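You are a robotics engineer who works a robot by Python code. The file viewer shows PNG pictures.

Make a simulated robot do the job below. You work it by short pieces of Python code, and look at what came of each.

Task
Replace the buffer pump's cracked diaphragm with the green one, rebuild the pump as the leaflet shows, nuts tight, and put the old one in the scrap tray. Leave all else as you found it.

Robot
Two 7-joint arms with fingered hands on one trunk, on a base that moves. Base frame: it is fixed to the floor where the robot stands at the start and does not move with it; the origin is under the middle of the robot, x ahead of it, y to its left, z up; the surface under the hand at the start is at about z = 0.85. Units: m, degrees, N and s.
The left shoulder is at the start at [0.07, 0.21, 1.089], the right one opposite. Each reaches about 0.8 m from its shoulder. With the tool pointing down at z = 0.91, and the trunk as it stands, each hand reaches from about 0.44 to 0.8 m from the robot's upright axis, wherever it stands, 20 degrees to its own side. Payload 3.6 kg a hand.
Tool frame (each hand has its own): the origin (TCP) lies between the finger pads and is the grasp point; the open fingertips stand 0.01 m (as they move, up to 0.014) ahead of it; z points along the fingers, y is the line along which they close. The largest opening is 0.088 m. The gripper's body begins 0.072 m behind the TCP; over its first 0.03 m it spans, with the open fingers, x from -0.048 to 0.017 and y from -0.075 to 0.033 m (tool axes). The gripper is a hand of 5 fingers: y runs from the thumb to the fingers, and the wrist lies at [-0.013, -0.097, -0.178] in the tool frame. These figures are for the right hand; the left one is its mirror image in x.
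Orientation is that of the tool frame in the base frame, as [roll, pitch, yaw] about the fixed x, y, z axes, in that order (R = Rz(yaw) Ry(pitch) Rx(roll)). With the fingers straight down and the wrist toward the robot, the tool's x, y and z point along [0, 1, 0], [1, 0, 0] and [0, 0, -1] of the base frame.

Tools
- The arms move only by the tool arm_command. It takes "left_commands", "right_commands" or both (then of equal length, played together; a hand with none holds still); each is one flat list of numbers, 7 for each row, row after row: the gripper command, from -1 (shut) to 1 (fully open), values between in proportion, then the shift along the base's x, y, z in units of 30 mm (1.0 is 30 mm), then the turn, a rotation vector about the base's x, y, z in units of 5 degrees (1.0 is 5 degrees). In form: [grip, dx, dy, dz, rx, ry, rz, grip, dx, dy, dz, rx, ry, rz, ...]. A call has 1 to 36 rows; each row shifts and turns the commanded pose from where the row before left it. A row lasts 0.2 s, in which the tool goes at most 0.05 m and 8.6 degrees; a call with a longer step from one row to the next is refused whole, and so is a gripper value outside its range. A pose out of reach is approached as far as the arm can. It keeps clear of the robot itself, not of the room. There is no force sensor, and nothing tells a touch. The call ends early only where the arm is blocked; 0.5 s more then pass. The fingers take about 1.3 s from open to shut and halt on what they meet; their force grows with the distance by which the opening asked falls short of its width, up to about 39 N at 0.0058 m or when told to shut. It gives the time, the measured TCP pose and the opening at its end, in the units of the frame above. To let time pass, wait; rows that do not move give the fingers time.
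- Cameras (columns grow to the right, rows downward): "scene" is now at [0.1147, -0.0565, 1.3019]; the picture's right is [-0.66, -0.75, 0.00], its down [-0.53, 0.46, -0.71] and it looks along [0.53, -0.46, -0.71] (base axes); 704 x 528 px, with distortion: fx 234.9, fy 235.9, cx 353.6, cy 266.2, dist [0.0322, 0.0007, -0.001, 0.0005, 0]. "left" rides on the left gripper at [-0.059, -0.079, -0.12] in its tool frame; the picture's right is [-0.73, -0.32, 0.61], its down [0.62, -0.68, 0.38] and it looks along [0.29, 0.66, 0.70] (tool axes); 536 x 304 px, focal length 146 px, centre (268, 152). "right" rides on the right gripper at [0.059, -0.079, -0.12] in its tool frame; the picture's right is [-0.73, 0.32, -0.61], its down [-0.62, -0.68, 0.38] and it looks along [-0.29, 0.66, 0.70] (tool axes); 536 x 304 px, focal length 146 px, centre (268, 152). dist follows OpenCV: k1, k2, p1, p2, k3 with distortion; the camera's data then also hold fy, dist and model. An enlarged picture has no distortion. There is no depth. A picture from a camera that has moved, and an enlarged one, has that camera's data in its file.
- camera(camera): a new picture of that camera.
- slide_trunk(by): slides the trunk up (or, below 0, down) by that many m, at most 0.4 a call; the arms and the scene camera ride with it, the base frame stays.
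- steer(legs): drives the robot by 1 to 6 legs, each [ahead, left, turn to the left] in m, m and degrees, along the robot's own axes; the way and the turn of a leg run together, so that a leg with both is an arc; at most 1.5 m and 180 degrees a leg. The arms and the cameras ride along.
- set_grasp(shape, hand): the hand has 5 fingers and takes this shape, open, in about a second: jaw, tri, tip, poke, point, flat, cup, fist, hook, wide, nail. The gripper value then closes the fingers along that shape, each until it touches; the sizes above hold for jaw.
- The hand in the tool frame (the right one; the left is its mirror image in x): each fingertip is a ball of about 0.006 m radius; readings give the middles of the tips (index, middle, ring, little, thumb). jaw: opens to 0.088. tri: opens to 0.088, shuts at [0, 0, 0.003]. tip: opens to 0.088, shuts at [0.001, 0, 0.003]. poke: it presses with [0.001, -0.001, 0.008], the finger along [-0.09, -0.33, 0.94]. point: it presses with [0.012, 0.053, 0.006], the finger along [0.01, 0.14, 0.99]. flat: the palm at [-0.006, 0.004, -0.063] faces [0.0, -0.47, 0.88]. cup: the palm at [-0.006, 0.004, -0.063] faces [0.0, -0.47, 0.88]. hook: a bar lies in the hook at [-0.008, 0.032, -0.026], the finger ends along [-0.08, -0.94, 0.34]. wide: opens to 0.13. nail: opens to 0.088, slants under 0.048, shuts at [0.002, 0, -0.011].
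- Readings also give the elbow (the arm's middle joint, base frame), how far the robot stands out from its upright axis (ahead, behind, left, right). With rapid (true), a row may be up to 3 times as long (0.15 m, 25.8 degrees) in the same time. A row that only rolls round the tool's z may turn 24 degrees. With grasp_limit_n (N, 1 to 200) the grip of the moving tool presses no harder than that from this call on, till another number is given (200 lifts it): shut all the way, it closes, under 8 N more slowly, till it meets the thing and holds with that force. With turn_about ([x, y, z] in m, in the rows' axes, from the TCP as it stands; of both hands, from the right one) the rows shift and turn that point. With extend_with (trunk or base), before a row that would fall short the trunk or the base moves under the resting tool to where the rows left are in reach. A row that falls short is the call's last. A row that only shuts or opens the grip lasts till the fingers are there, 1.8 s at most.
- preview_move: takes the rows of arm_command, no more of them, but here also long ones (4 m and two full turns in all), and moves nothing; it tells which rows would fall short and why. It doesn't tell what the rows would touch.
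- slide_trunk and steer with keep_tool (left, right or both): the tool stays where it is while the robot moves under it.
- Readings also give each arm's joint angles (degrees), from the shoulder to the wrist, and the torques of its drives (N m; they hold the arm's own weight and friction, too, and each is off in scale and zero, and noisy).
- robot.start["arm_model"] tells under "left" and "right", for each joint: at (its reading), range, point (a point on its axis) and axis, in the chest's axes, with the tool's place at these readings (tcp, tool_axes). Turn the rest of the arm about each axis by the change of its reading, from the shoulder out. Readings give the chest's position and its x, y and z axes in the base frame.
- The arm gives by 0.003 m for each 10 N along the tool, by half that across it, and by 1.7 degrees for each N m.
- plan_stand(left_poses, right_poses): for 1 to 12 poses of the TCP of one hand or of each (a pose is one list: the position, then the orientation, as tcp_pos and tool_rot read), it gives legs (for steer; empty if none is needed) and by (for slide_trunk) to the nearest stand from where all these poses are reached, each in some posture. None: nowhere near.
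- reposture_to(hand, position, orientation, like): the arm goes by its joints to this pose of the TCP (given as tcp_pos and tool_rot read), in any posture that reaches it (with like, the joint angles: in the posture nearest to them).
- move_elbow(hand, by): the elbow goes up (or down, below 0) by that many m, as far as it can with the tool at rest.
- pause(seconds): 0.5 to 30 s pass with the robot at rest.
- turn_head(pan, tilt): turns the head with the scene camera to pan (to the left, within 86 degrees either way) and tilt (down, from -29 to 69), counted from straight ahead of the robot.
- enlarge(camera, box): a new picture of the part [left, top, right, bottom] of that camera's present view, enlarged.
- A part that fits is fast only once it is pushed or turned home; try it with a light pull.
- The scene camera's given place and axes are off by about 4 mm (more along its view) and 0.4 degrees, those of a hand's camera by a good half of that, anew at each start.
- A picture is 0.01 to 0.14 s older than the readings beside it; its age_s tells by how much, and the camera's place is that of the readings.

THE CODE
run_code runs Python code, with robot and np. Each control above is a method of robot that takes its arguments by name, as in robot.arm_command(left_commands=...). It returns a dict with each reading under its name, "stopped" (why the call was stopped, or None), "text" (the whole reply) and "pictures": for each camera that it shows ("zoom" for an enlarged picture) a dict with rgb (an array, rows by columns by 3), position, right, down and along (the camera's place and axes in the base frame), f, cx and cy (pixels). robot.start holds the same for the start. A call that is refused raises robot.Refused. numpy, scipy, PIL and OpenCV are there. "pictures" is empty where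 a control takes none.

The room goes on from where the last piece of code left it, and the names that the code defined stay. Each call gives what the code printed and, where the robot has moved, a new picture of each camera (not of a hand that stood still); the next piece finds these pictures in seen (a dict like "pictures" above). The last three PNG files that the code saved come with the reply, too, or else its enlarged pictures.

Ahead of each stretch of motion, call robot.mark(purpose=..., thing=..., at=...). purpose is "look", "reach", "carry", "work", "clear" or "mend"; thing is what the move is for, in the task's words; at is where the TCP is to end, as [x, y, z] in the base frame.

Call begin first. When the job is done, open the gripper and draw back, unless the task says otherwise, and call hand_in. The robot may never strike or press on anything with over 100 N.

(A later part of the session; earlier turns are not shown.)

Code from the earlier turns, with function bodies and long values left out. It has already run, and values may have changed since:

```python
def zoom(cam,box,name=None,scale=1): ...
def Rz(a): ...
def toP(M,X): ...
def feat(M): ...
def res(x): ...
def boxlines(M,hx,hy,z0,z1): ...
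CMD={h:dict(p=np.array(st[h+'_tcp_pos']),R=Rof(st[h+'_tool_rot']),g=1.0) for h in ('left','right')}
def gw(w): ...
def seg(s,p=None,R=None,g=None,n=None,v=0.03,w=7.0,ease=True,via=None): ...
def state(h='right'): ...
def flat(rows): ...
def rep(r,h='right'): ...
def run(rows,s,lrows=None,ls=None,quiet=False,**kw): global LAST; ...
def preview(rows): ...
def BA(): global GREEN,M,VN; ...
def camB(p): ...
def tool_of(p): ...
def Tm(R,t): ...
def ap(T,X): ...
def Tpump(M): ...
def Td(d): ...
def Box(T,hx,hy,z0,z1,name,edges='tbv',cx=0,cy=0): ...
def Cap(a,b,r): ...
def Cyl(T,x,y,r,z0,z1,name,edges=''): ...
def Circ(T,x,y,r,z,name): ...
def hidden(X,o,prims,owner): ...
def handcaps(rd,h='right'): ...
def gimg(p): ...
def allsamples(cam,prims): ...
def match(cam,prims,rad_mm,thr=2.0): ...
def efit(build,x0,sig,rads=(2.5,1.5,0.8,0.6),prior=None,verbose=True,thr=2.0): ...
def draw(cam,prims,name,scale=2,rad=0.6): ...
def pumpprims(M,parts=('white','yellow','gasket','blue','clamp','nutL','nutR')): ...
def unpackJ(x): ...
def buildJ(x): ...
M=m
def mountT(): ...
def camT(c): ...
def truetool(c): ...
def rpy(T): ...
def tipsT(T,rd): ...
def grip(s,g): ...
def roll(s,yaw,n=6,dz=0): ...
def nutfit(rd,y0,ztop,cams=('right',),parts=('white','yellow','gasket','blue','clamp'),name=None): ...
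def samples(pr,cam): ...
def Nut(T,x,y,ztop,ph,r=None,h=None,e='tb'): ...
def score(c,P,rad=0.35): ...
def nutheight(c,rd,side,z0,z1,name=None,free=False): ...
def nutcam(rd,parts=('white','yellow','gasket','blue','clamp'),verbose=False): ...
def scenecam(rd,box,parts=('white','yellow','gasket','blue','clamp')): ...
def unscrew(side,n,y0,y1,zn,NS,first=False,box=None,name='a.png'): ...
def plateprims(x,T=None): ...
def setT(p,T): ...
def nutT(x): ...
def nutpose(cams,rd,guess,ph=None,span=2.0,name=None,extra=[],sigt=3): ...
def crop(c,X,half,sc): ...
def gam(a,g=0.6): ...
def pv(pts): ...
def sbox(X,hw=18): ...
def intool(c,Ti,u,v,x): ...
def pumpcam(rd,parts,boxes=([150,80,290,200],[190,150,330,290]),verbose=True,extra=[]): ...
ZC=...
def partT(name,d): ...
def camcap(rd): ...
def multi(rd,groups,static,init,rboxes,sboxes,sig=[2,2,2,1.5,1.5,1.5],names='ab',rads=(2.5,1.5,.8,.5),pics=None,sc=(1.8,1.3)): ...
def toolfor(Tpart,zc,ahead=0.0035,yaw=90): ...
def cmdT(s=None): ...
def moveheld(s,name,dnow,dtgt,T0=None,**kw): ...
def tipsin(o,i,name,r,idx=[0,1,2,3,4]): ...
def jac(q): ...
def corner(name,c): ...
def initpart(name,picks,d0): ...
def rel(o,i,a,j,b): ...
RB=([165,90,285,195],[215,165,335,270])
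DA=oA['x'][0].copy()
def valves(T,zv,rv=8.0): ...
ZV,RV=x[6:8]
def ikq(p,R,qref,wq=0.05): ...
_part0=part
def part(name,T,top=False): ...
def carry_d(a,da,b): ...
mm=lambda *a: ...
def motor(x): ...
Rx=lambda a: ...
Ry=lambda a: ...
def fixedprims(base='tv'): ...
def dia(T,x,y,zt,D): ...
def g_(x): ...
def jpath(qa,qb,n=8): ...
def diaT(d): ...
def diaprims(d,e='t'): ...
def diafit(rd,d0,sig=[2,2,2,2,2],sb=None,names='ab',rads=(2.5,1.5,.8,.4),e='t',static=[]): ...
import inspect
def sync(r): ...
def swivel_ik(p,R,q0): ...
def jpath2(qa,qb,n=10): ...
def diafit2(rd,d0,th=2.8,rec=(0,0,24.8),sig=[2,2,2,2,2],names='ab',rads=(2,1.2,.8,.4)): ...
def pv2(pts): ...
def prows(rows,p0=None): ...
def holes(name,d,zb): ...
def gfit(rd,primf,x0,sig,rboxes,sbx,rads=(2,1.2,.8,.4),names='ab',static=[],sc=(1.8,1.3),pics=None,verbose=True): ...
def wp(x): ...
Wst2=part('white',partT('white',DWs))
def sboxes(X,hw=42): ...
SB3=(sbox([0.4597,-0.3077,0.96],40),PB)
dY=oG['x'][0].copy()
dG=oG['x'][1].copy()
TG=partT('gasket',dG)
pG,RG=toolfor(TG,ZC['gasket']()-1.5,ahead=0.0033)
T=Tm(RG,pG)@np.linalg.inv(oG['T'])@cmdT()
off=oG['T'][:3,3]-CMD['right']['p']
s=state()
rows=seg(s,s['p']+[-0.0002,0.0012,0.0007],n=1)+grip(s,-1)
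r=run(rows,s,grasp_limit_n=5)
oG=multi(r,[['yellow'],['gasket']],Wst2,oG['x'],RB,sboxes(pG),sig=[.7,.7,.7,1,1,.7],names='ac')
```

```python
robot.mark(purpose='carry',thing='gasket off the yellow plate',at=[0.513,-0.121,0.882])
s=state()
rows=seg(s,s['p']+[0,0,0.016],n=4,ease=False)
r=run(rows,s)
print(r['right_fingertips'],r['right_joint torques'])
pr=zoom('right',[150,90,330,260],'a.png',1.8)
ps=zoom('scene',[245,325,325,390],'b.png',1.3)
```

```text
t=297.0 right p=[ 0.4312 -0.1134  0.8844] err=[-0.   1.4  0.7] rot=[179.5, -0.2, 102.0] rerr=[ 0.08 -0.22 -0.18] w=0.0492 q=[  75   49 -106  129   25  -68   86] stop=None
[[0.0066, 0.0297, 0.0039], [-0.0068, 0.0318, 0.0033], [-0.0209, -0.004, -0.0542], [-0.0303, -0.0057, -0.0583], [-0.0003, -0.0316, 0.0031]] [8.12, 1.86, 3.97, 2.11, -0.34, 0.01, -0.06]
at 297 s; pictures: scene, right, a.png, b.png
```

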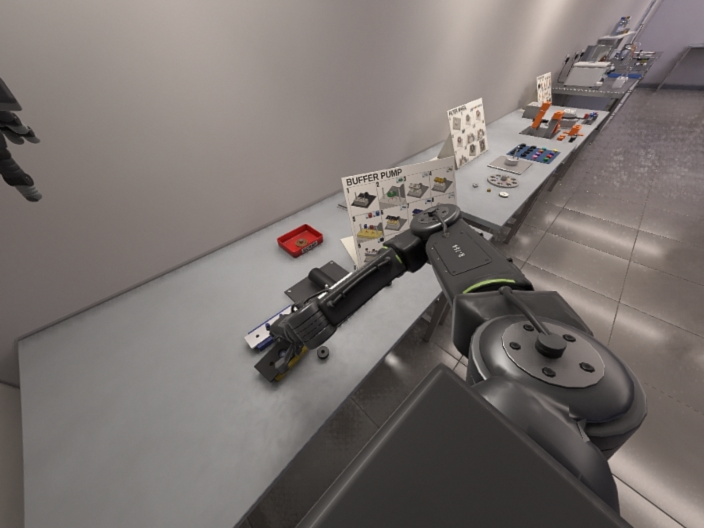

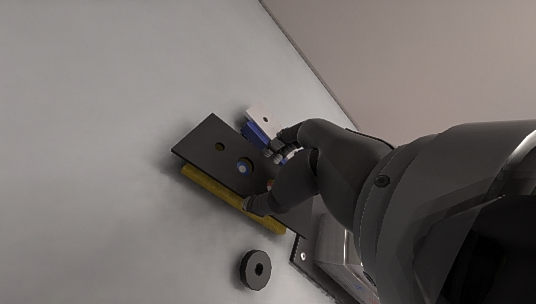

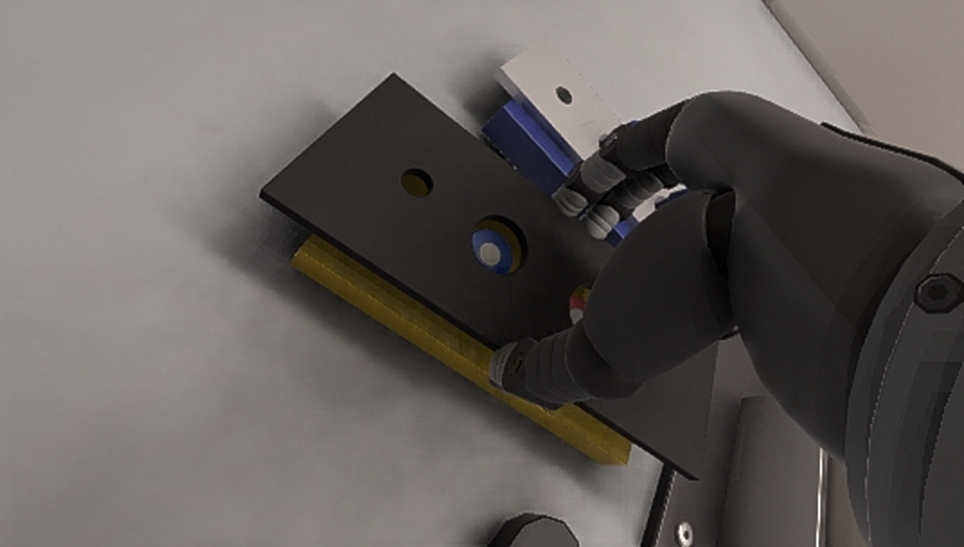

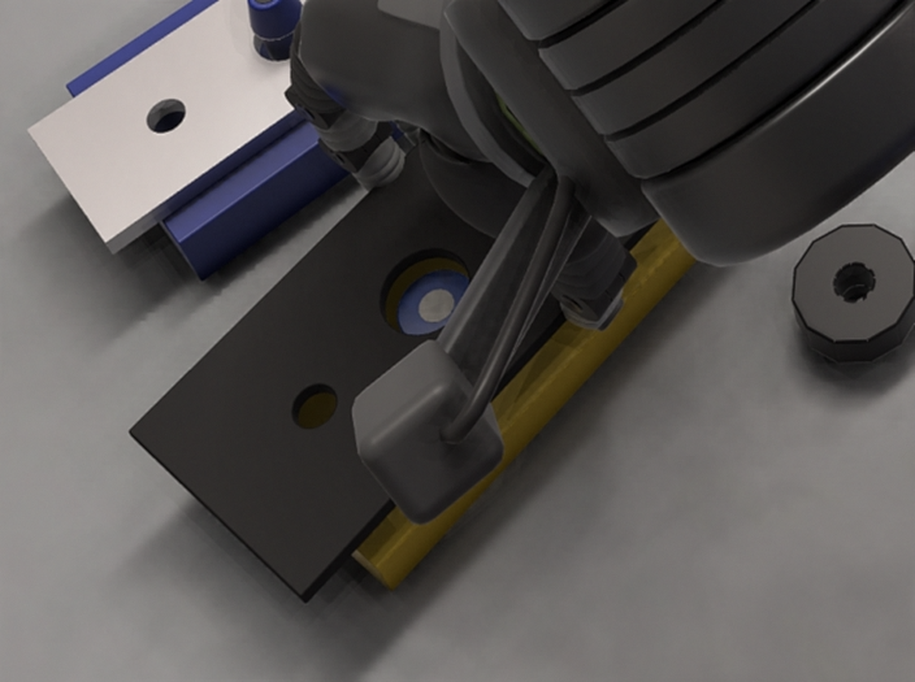

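```python
oG=multi(r,[['yellow'],['gasket']],Wst2,[dY,oG['x'][1]+[0,0,16,0,0,0]],RB,sboxes(pG),sig=[1,1,1,1.5,1.5,1],names='');tipsin(oG,1,'gasket',r)
s=state()
p0=s['p'].copy()
dP=np.array([DA[0]+2,DA[1],-33,0,0,DA[5]])
T=partT('gasket',dP)@np.linalg.inv(partT('gasket',oG['x'][1]))@cmdT()
rows=seg(s,T[:3,3],T[:3,:3],n=6,via=[p0+[0.005,0,0.035],T[:3,3]+[-0.03,0,0.012]])
prows(rows)
print(robot.preview_move(right_commands=flat(rows))['text'].split('right fingertips')[0])
```

```text
n [72, 65, 56, 122] rms 0.61
true tool [ 0.4298 -0.1149  0.8853] [179.5   -0.16 102.09] d [-1.4 -0.2  1.6] cams [ 1.73  0.39 -0.45 -0.04  0.08 -0.04 -0.03  0.31  0.13 -0.02 -0.02  0.01]
['yellow'] [-15.13 195.11 -65.02  -0.42   0.18   7.51] sd [0.35 0.31 0.83 1.09 1.4  0.44]
['gasket'] [-14.31 196.26 -50.81  -1.77   0.86   7.67] sd [0.24 0.22 0.41 0.33 0.35 0.16]
tips in gasket [[30.0, 4.7, -1.3], [32.0, -8.7, -1.1], [-5.3, -24.4, 55.0], [-7.2, -33.9, 58.8], [-31.3, -1.8, -2.3]]
[[0.435, -0.115, 0.894], [0.448, -0.117, 0.906], [0.468, -0.119, 0.91], [0.489, -0.121, 0.909], [0.506, -0.122, 0.905], [0.517, -0.123, 0.901]]
every row is in reach
at 297 s; pictures: scene, 641_zoom.png, 642_zoom.png, 643_zoom.png
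```

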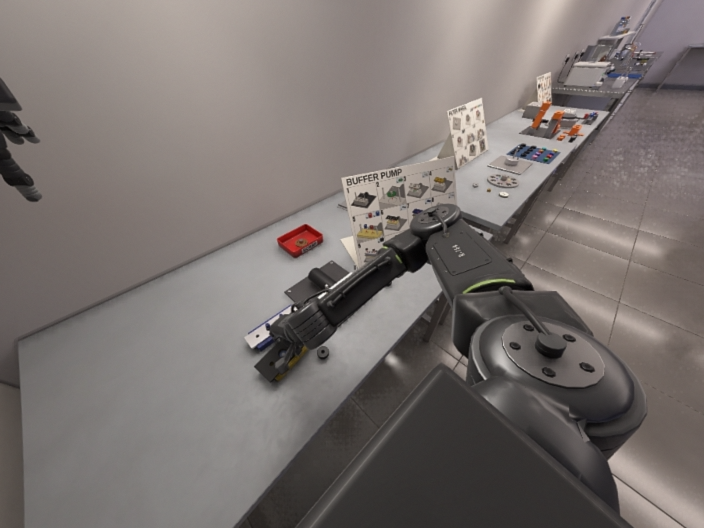

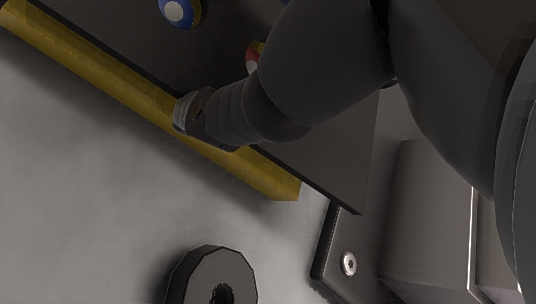

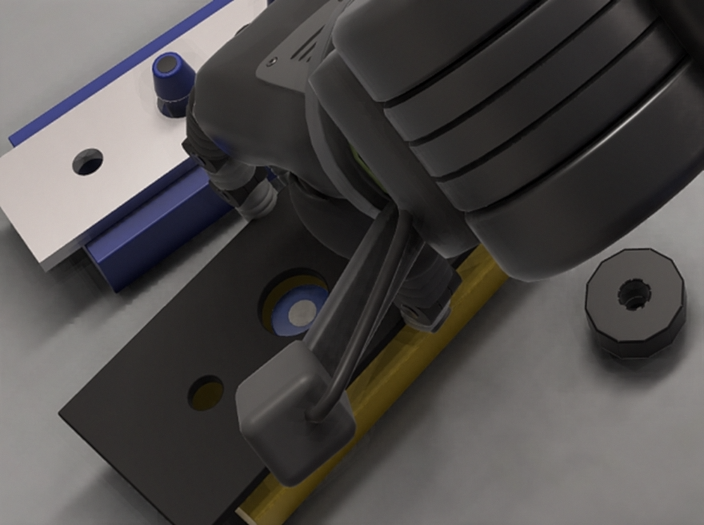

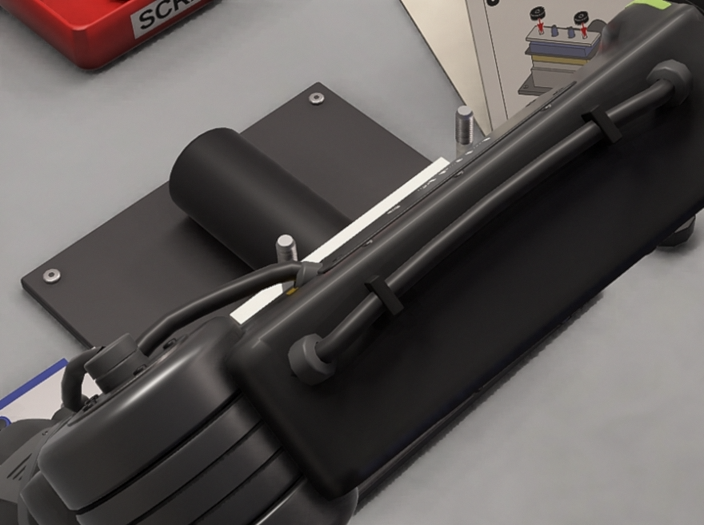

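```python
r=run(rows,s)
oP=multi(r,[['blue','clamp'],['gasket']],Wst2,[DA+[-0.2,0.1,0.3,0,0,0],dP],RB,sboxes([0.513,-0.121,0.885]),sig=[1.5,1.5,1.5,1.5,1.5,1],names='ab',rads=(4,2.5,1.5,.8,.5));tipsin(oP,1,'gasket',r);rel(oP,0,'blue',1,'gasket')
```

```text
t=298.6 right p=[ 0.5183 -0.1216  0.9033] err=[1.7 1.  1.9] rot=[178.7, -1.6, 92.7] rerr=[-0.28 -0.08  0.21] w=0.0492 q=[  79   44 -102  114   35  -65   85] stop=None
n [103, 93, 234, 373] rms 0.61
true tool [ 0.5178 -0.1223  0.9037] [178.71  -1.52  92.47] d [1.2 0.3 2.3] cams [ 0.63  1.36  0.43 -0.04  0.05 -0.    0.08  0.01  0.26 -0.03 -0.04 -0.02]
['blue', 'clamp'] [ 67.87 181.66 -84.35  -0.16  -0.54  -2.1 ] sd [0.22 0.16 0.39 0.25 0.2  0.15]
['gasket'] [ 73.24 181.78 -32.58  -0.79  -0.08  -2.04] sd [0.22 0.15 0.33 0.18 0.27 0.11]
tips in gasket [[29.9, 4.7, -1.1], [31.9, -8.7, -1.0], [-5.2, -24.9, 55.1], [-7.0, -34.5, 58.8], [-31.5, -1.9, -1.9]]
gasket rel to blue [ 5.74  0.21 51.71] [-0.64  0.44  0.07]
at 299 s; pictures: scene, right, a.png, b.png
```

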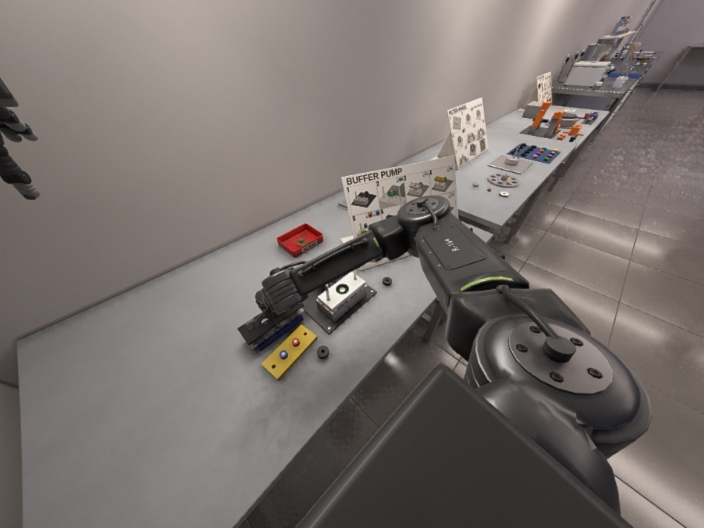

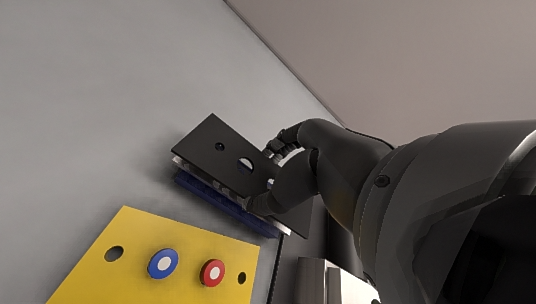

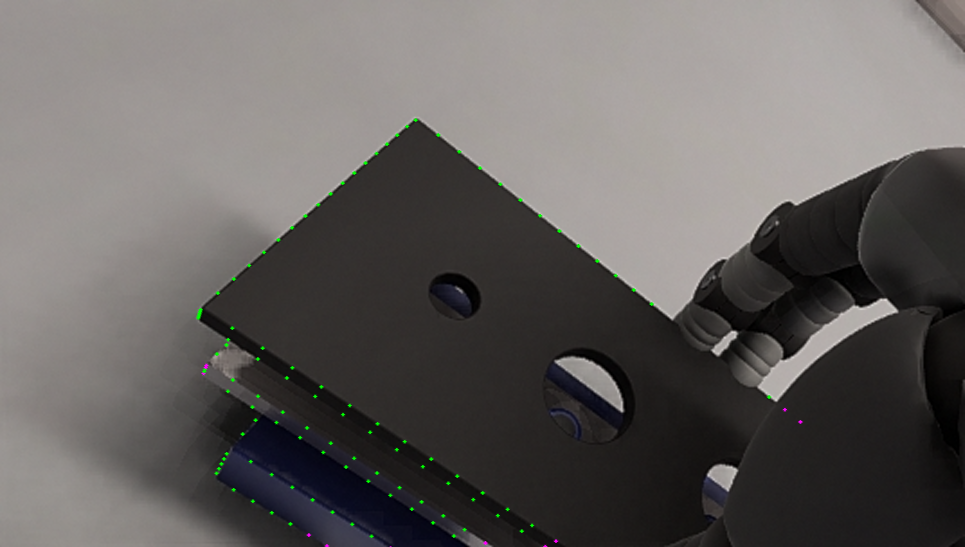

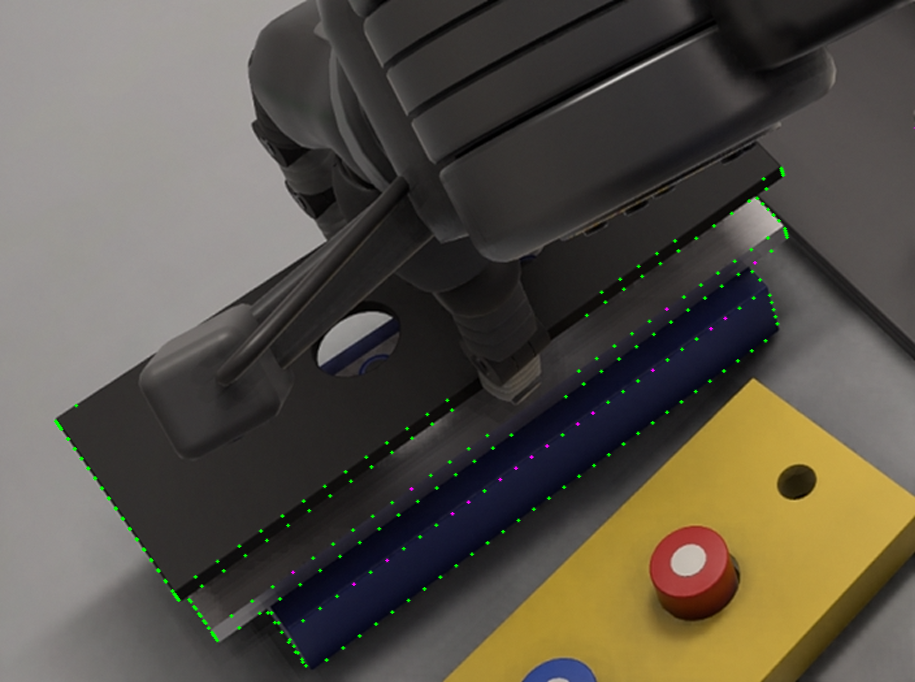

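```python
ps=zoom('scene',[272,330,310,366],'a.png',1.3)
pr=zoom('right',[130,235,250,300],'b.png',1.8)
pl=zoom('scene',[345,185,400,245],'c.png',1.5)
```

```text
at 299 s; pictures: a.png, b.png, c.png
```

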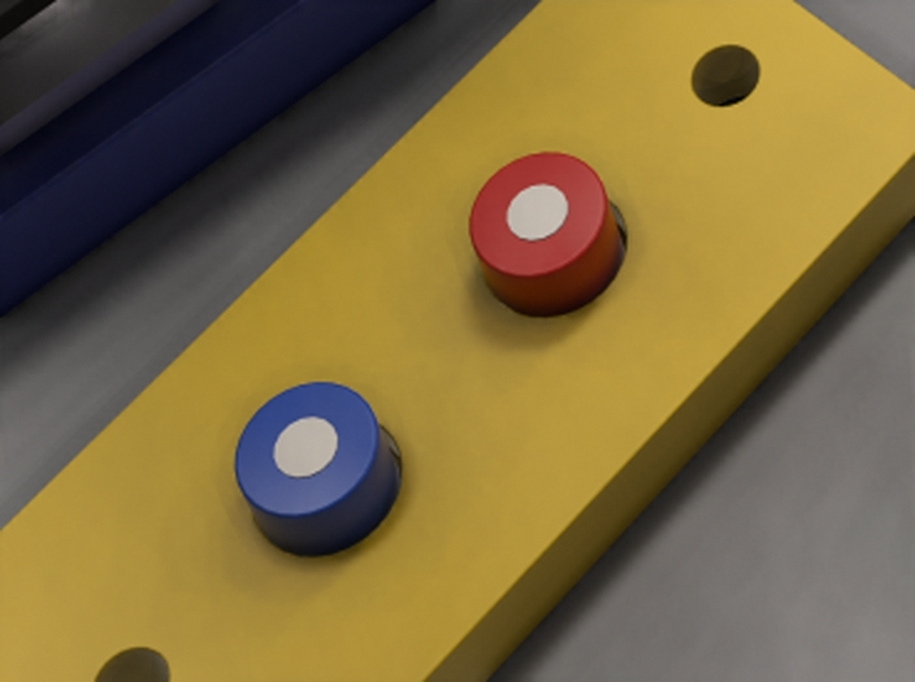

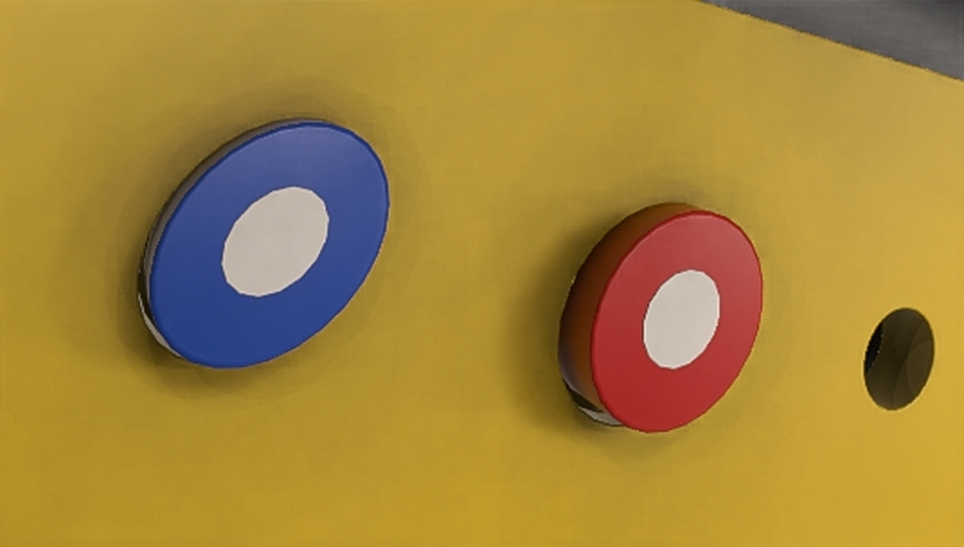

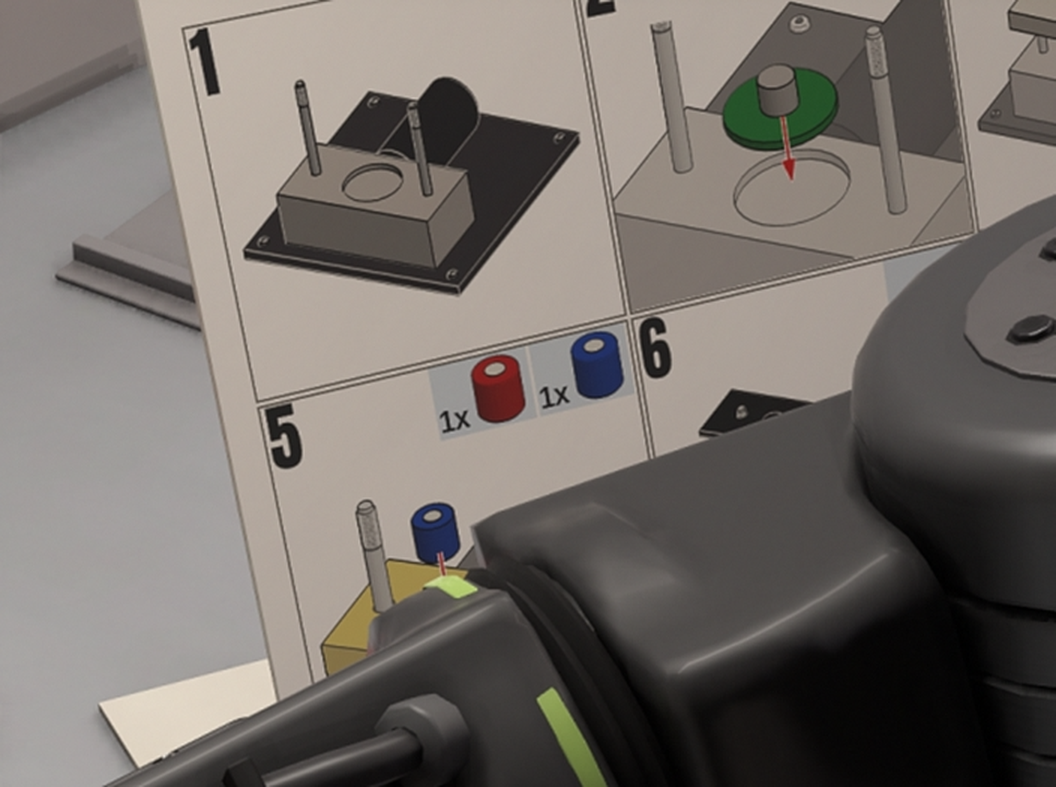

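```python
s=state()
dP2=np.array([69.6,181.7,-53.8,0,0,-2.05])
rows=moveheld(s,'gasket',oP['x'][1],dP2+[0,0,17.5,0,0,0],n=1)
rows+=seg(s,s['p']+[0,0,-0.0175],n=3)
r=run(rows,s)
oP=multi(r,[['blue','clamp'],['gasket']],Wst2,[oP['x'][0],dP2],RB,sboxes([0.513,-0.121,0.885]),sig=[1,1,1,1,1,1],names='ab',rads=(4,2.5,1.5,.8,.5));tipsin(oP,1,'gasket',r);rel(oP,0,'blue',1,'gasket')
```

```text
t=299.8 right p=[ 0.5126 -0.121   0.8821] err=[-0.4  2.   1.9] rot=[178.8, -2.5, 92.6] rerr=[-0.17 -0.07  0.13] w=0.0492 q=[  76   44 -103  113   32  -64   86] stop=None
n [100, 51, 138, 255] rms 0.59
true tool [ 0.5129 -0.1218  0.8818] [178.81  -2.52  92.46] d [-0.1  1.1  1.6] cams [ 0.74  1.89  0.36 -0.09  0.06  0.05  0.35  0.04  0.01 -0.01 -0.06 -0.01]
['blue', 'clamp'] [ 67.97 181.66 -84.29  -0.55  -0.78  -2.34] sd [0.27 0.18 0.44 0.32 0.21 0.2 ]
['gasket'] [ 68.39 182.76 -54.55   0.09  -0.08  -2.11] sd [0.3  0.18 0.43 0.22 0.26 0.11]
tips in gasket [[29.8, 4.7, -1.1], [31.8, -8.7, -1.0], [-5.1, -25.1, 55.1], [-6.9, -34.7, 58.8], [-31.5, -2.0, -1.8]]
gasket rel to blue [ 0.62  0.95 29.75] [0.62 0.71 0.23]
at 300 s; pictures: scene, right, a.png, b.png
```

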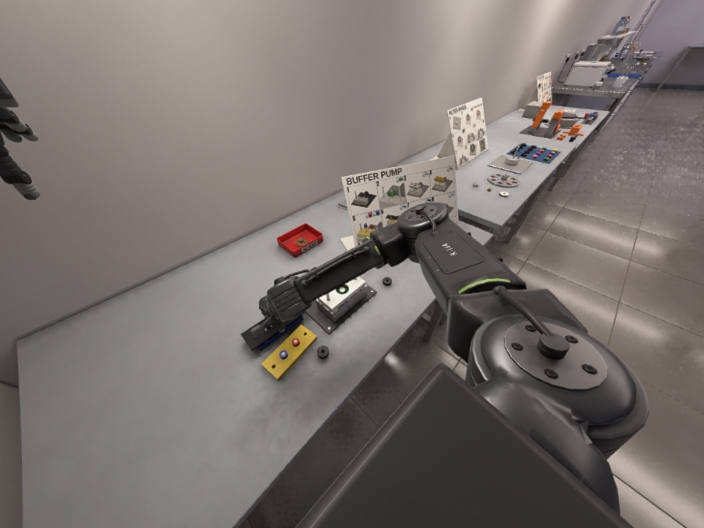

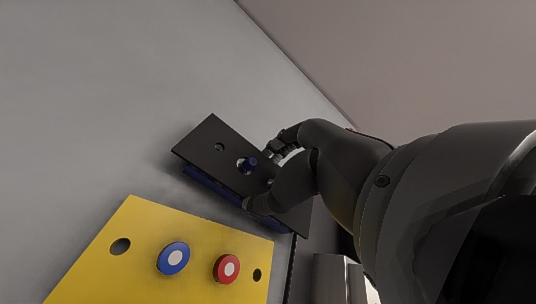

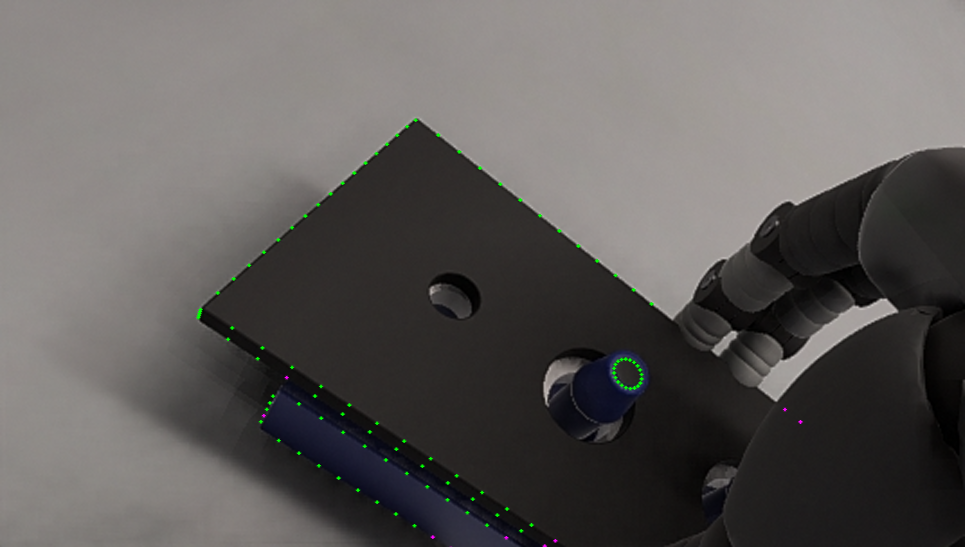

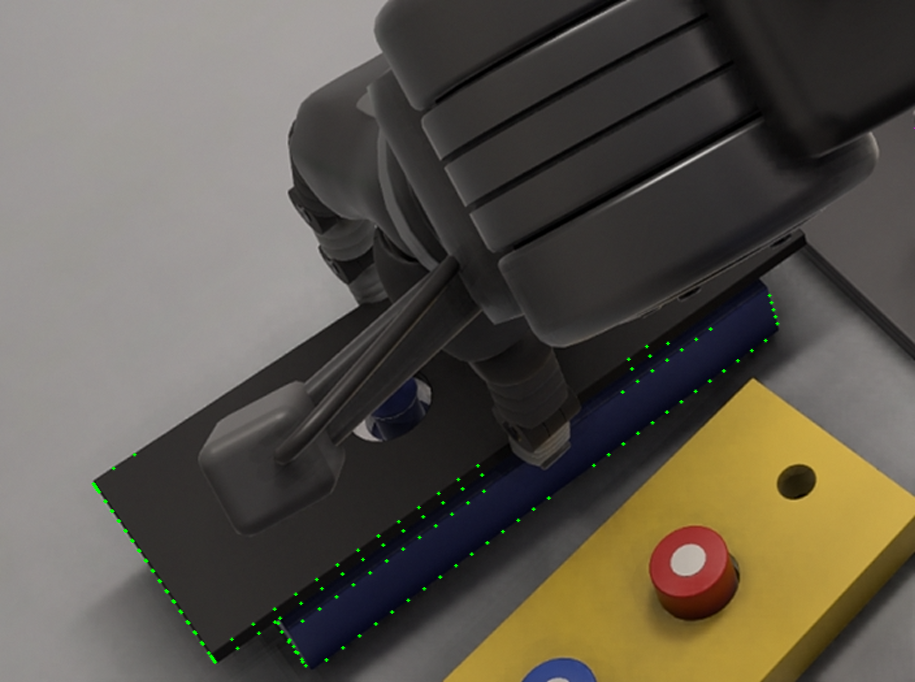

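```python
PUT_G=state();dGp=oP['x'][1].copy()
robot.mark(purpose='clear',thing='gasket',at=(CMD['right']['p']+[0,0,0.03]).round(4).tolist())
s=state()
r=run(grip(s,gw(0.064)),s)
dY=np.array([-15.1,194.9,-65.3,0,0,7.4])
TY=partT('yellow',dY);pY,RY=toolfor(TY,ZC['yellow']()+0.5,ahead=0.0033);pY=pY+TY[:3,:3]@[0,0.001,0]
robot.mark(purpose='reach',thing='yellow plate with the valves',at=pY.round(4).tolist())
s=state();p0=s['p'].copy()
off=np.array([-0.0007,0.0003,0.002])
rows=seg(s,p0+[0,0,0.014],n=1,ease=False)
rows+=seg(s,pY-off+[0,0,0.028],RY,n=6,via=[p0+[-0.002,0,0.05],pY+[0.01,0,0.075]],ease=True)
prows(rows)
r=run(rows,s,grasp_limit_n=200)
GST=part('gasket',partT('gasket',dGp))+part('blue',partT('blue',DA))
oY=multi(r,[['yellow'],['gasket']],Wst2,[dY,dGp],RB,sboxes(pY),sig=[1.5,1.5,.3,.2,.2,1],names='ab');tipsin(oY,0,'yellow',r);tipsin(oY,1,'gasket',r,[0,1])
```

```text
t=301.1 right p=[ 0.5126 -0.121   0.8823] err=[-0.4  2.   2.1] rot=[178.8, -2.5, 92.6] rerr=[-0.17 -0.07  0.13] w=0.0654 q=[  76   44 -103  113   32  -64   86] stop=None
[[0.513, -0.123, 0.894], [0.509, -0.123, 0.906], [0.494, -0.121, 0.919], [0.47, -0.118, 0.924], [0.447, -0.115, 0.916], [0.433, -0.114, 0.901], [0.429, -0.114, 0.889]]
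t=303.0 right p=[ 0.4309 -0.1131  0.8891] err=[ 1.9  0.9 -0.2] rot=[-179.9, 0.1, 102.1] rerr=[-0.12  0.08 -0.05] w=0.0654 q=[  76   48 -106  129   27  -69   86] stop=None
n [101, 68, 67, 111] rms 0.78
true tool [ 0.4297 -0.1146  0.8906] [-179.97    0.09  101.9 ] d [ 0.7 -0.6  1.3] cams [ 1.65  1.48 -1.04 -0.07  0.08 -0.05  0.02  0.28 -0.18 -0.02 -0.01  0.06]
['yellow'] [-14.72 195.16 -65.32  -0.06   0.12   7.78] sd [0.2  0.21 0.26 0.18 0.19 0.13]
['gasket'] [ 67.73 182.8  -54.58   0.09   0.13  -2.37] sd [0.28 0.22 0.27 0.17 0.16 0.17]
tips in yellow [[39.4, 5.4, 27.3], [39.2, -7.7, 28.4], [-5.3, -21.5, 78.5], [-6.3, -30.0, 82.5], [-38.4, -0.1, 28.0]]
tips in gasket [[-45.0, 21.3, 6.8], [-42.9, 8.4, 7.9]]
at 303 s; pictures: scene, right, a.png, b.png
```

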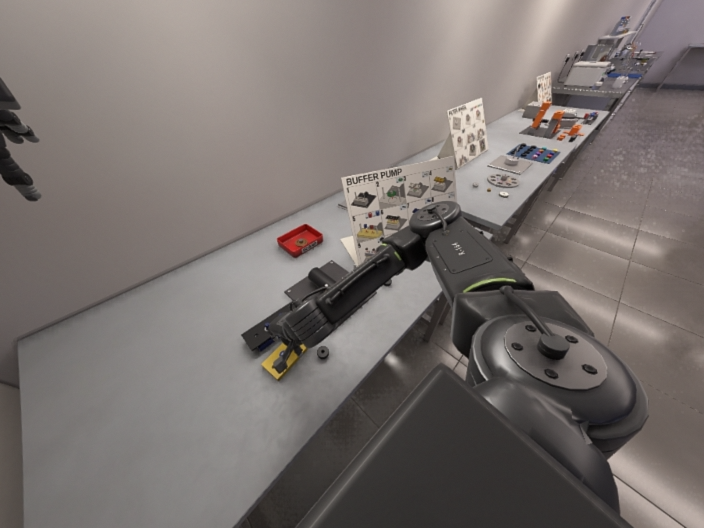

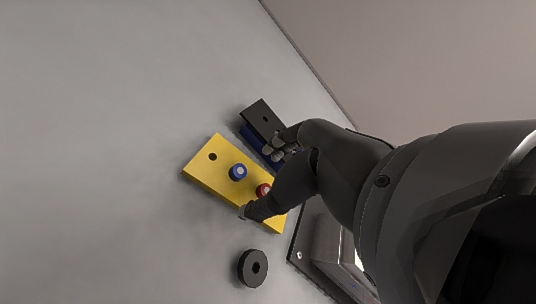

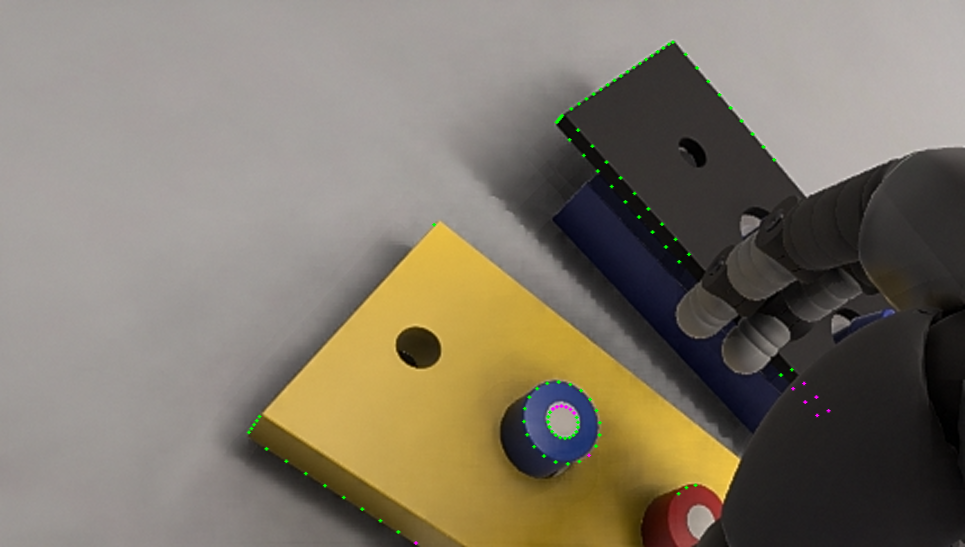

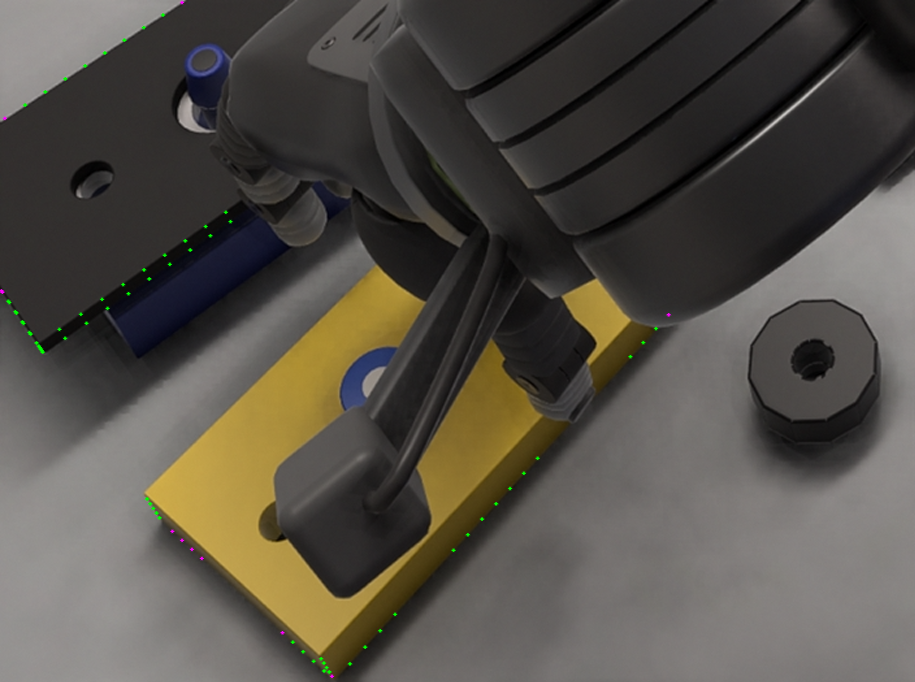

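```python
_part1=part
def part(name,T,top=False):
    if name=='yellow':
        V=[Cyl(T,0,y,RV+0.7,M['zy'],ZV+0.5,'valve','') for y in (-M['n'],M['n'])]
        return [Box(T,M['hx'],M['hy'],M['zw'],M['zy'],name,'tvb')]+[Circ(T,0,y,4.57,M['zy'],'hole') for y in (-M['s'],M['s'])]+V
    return _part0(name,T)
oY=multi(r,[['yellow'],['gasket']],Wst2,oY['x'],RB,sboxes(pY),sig=[1.5,1.5,.3,.2,.2,1],names='a');tipsin(oY,0,'yellow',r)
s=state()
rows=seg(s,s['p']+[-0.0008,0.0012,-0.0272],Rz(0.4)@s['R'],n=4)
r=run(rows,s)
oY=multi(r,[['yellow'],['gasket']],Wst2,oY['x'],RB,sboxes(pY),sig=[.7,.7,.2,.2,.2,.7],names='ab');tipsin(oY,0,'yellow',r)
```

```text
n [132, 58, 86, 113] rms 0.68
true tool [ 0.4298 -0.1145  0.8906] [-179.92    0.1   101.89] d [ 0.7 -0.5  1.3] cams [ 1.67  1.25 -0.95 -0.12  0.05 -0.07  0.04  0.3  -0.19 -0.02 -0.01  0.03]
['yellow'] [-14.94 195.02 -65.37  -0.04  -0.08   7.64] sd [0.2  0.21 0.24 0.16 0.17 0.11]
['gasket'] [ 67.51 182.82 -54.49   0.13   0.32  -2.27] sd [0.27 0.21 0.26 0.17 0.16 0.16]
tips in yellow [[39.8, 5.7, 27.2], [39.6, -7.4, 28.3], [-4.6, -21.3, 78.5], [-5.5, -29.8, 82.5], [-38.0, 0.0, 28.2]]
t=304.2 right p=[ 0.4279 -0.1123  0.8641] err=[-0.3  0.5  2. ] rot=[-179.8, -0.1, 102.4] rerr=[ 0.05  0.22 -0.15] w=0.0655 q=[  73   47 -107  126   23  -67   86] stop=None
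n [121, 45, 66, 209] rms 0.72
true tool [ 0.4285 -0.1132  0.8639] [-179.85    0.1   102.37] d [ 0.3 -0.4  1.8] cams [ 1.68  0.46 -0.92 -0.09  0.03 -0.06  0.05  0.43  0.12  0.   -0.02 -0.03]
['yellow'] [-15.11 194.87 -65.49  -0.07  -0.25   7.58] sd [0.19 0.17 0.18 0.17 0.17 0.15]
['gasket'] [ 68.42 182.37 -54.28   0.17   0.41  -3.05] sd [0.21 0.15 0.17 0.14 0.15 0.14]
tips in yellow [[39.0, 7.8, 0.4], [38.9, -5.3, 1.5], [-4.9, -19.8, 51.9], [-5.8, -28.3, 55.9], [-38.8, 1.3, 1.8]]
at 304 s; pictures: scene, right, a.png, b.png
```

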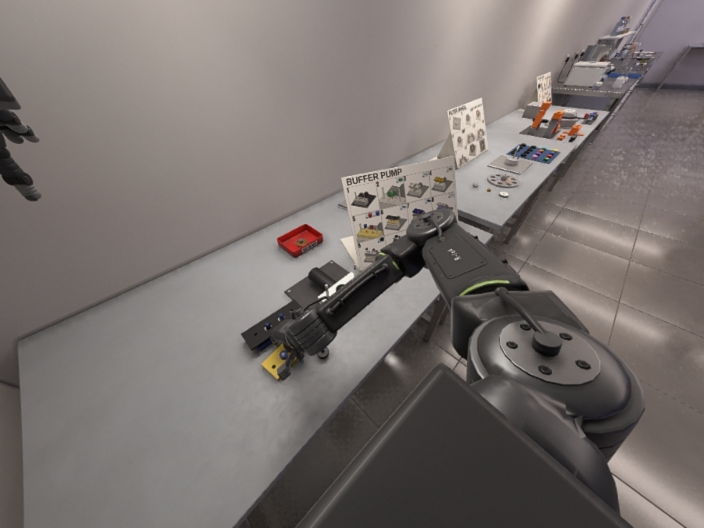

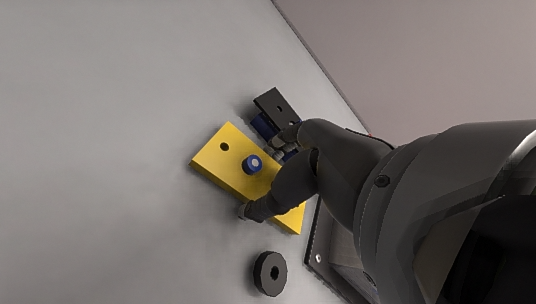

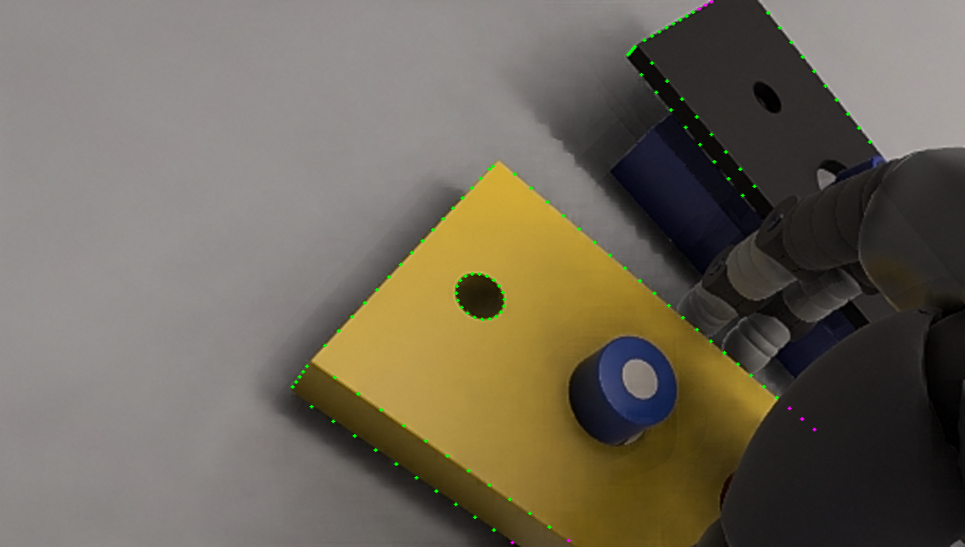

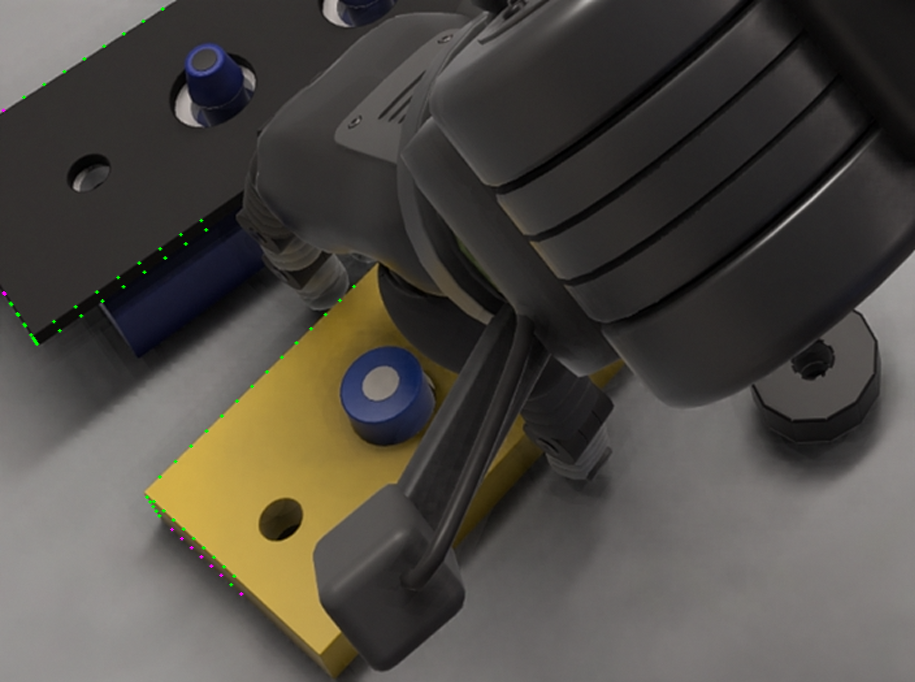

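```python
s=state()
r=run(grip(s,gw(0.044)),s)
print(r['right_fingertips'])
robot.mark(purpose='carry',thing='yellow plate with the valves onto the studs',at=[0.4597,-0.3067,0.929])
s=state()
r=run(seg(s,s['p']+[0,0,0.03],n=3),s)
print(r['right_fingertips'])
oY=multi(r,[['yellow'],['gasket']],Wst2,oY['x']+[[0,0,29,0,0,0],[0]*6],RB,sboxes(pY+[0,0,0.02]),sig=[2,2,2,3,3,2],names='ab',rads=(5,3,1.5,.8,.5));tipsin(oY,0,'yellow',r)
```

```text
t=305.6 right p=[ 0.4281 -0.1122  0.8639] err=[-0.1  0.6  1.8] rot=[-179.7, -0.1, 102.5] rerr=[ 0.03  0.31 -0.05] w=0.04 q=[  73   47 -107  126   23  -67   86] stop=None
[[0.0074, 0.0315, 0.0034], [-0.0075, 0.0322, 0.0025], [-0.0217, -0.0065, -0.0527], [-0.0299, -0.007, -0.0554], [-0.0003, -0.0323, 0.0024]]
t=306.8 right p=[ 0.4289 -0.1104  0.8915] err=[ 0.7  2.4 -0.6] rot=[-179.8, -0.1, 102.4] rerr=[ 0.05  0.22 -0.15] w=0.0392 q=[  76   48 -106  130   27  -69   85] stop=None
[[0.0078, 0.0316, 0.0023], [-0.0075, 0.0322, 0.0025], [-0.0209, -0.0042, -0.0544], [-0.0309, -0.0043, -0.0595], [-0.0003, -0.0323, 0.0024]]
n [122, 48, 76, 121] rms 0.56
true tool [ 0.4276 -0.1121  0.8929] [-179.94    0.06  102.45] d [-0.6  0.8  0.8] cams [ 2.33  0.32 -0.42 -0.03  0.07 -0.05 -0.07  0.42 -0.07 -0.   -0.01  0.  ]
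['yellow'] [-15.17 195.89 -37.32   0.63  -1.12   8.34] sd [0.28 0.22 0.52 0.34 0.28 0.17]
['gasket'] [ 68.45 182.59 -53.89   0.08   0.61  -3.11] sd [0.43 0.22 0.56 0.27 0.22 0.2 ]
tips in yellow [[31.4, 9.2, 2.3], [31.8, -6.1, 2.3], [-3.5, -18.5, 60.1], [-3.6, -28.4, 65.3], [-32.6, 1.9, 3.7]]
at 307 s; pictures: scene, right, a.png, b.png
```

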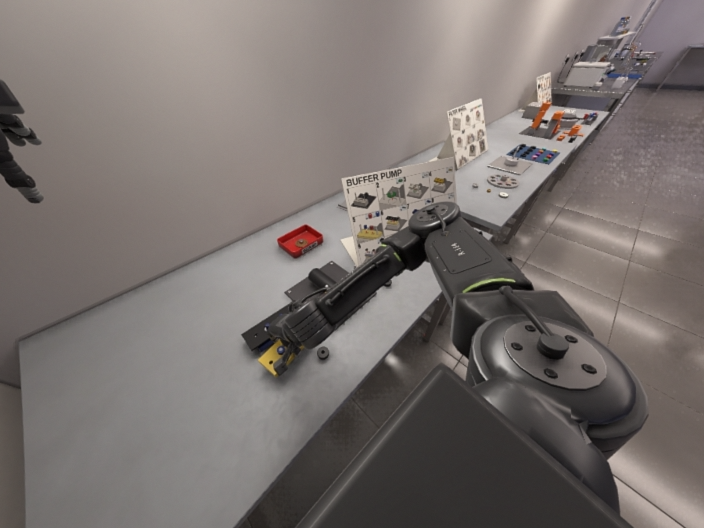

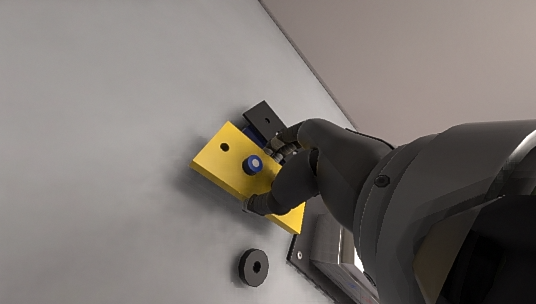

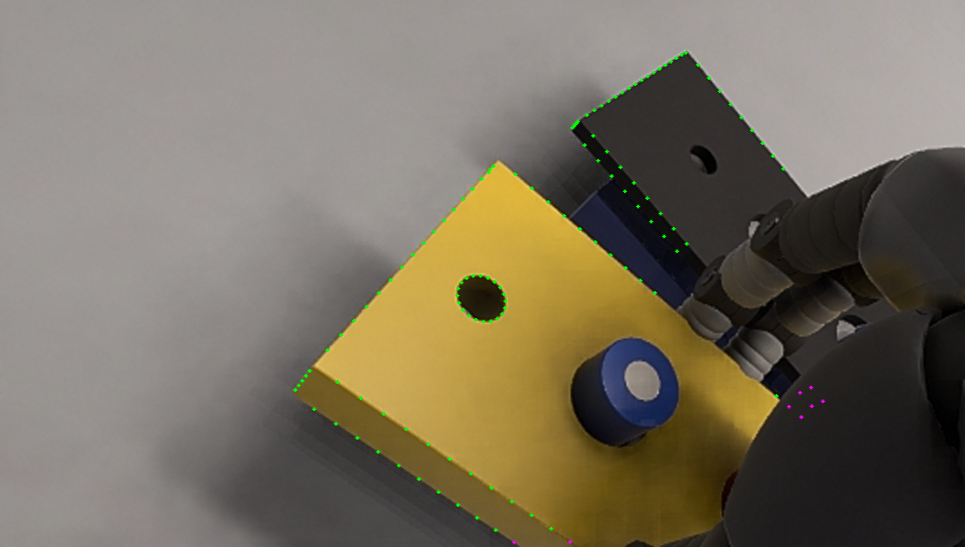

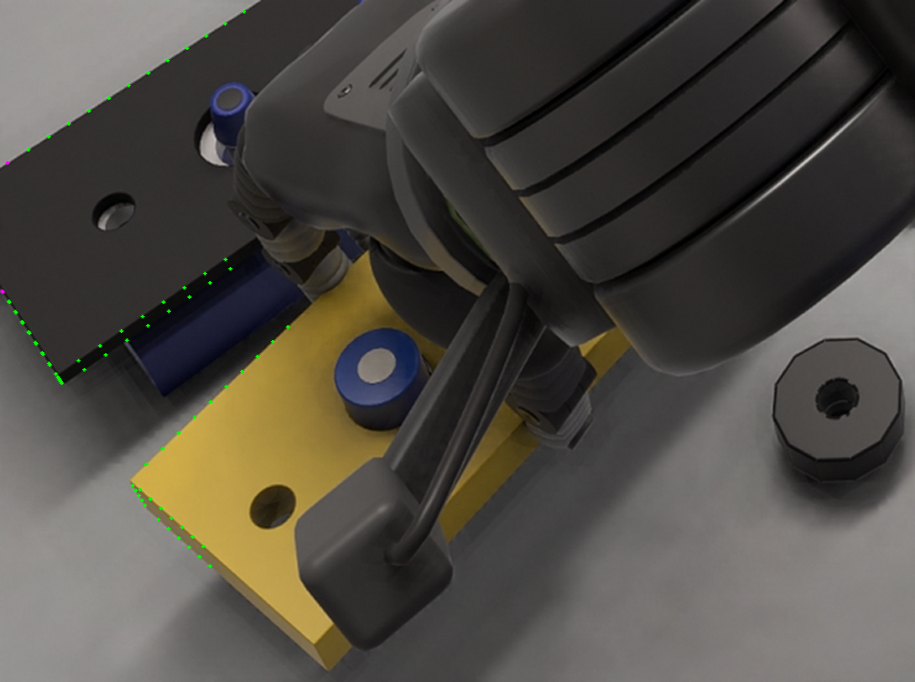

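```python
s=state()
rows=moveheld(s,'yellow',oY['x'][0],[0,0,66.5,0,0,0],v=0.03,via=[[0.428,-0.112,1.035],[0.445,-0.19,1.025]])
prows(rows)
P=CMD['right']['p']+np.cumsum(np.array(rows)[:,1:4]*0.03,0)
assert all(p[2]>0.9935 for p in P if p[1]<-0.175)
print(robot.preview_move(right_commands=flat(rows))['text'][:60])
r=run(rows,s)
oY=multi(r,[['yellow']],Wst2,[[0,0,66.5,0,0,0]],RB,SB3,sig=[2,2,2,2,2,2],rads=(5,3,1.5,.8,.5));tipsin(oY,0,'yellow',r)
print(holes('yellow',oY['x'][0],M['zw']))
```

```text
[[0.428, -0.113, 0.904], [0.428, -0.114, 0.92], [0.429, -0.117, 0.941], [0.43, -0.123, 0.964], [0.433, -0.135, 0.987], [0.437, -0.156, 1.004], [0.441, -0.183, 1.012], [0.446, -0.21, 1.014], [0.45, -0.236, 1.011], [0.453, -0.259, 1.007], [0.456, -0.28, 1.002], [0.458, -0.296, 0.999], [0.46, -0.307, 0.996]]
every row is in reach
right fingertips at the last pose, as 
t=310.9 right p=[ 0.4585 -0.3064  0.9969] err=[-1.3  0.3  1. ] rot=[-178.9, 0.7, 94.3] rerr=[-0.14 -0.07  0.08] w=0.0408 q=[  94   82 -101  128   58  -59   51] stop=None
n [164, 125, 293, 383] rms 0.75
true tool [ 0.458  -0.3068  0.998 ] [-178.85    0.72   94.28] d [-1.8 -0.   2. ] cams [ 0.73  0.06 -0.15 -0.01  0.02 -0.02 -0.25  0.53  0.54  0.01 -0.01 -0.  ]
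['yellow'] [-2.12 -0.37 67.6   1.31  0.42 -0.33] sd [0.15 0.12 0.21 0.1  0.15 0.08]
tips in yellow [[30.9, 9.2, 2.6], [31.4, -5.7, 2.3], [-1.7, -17.2, 62.4], [-3.3, -26.7, 66.3], [-32.3, 1.9, 2.8]]
[[-1.87, -0.22, 986.15], [-2.47, -0.19, 983.78]]
at 311 s; pictures: scene, right, a.png, b.png
```

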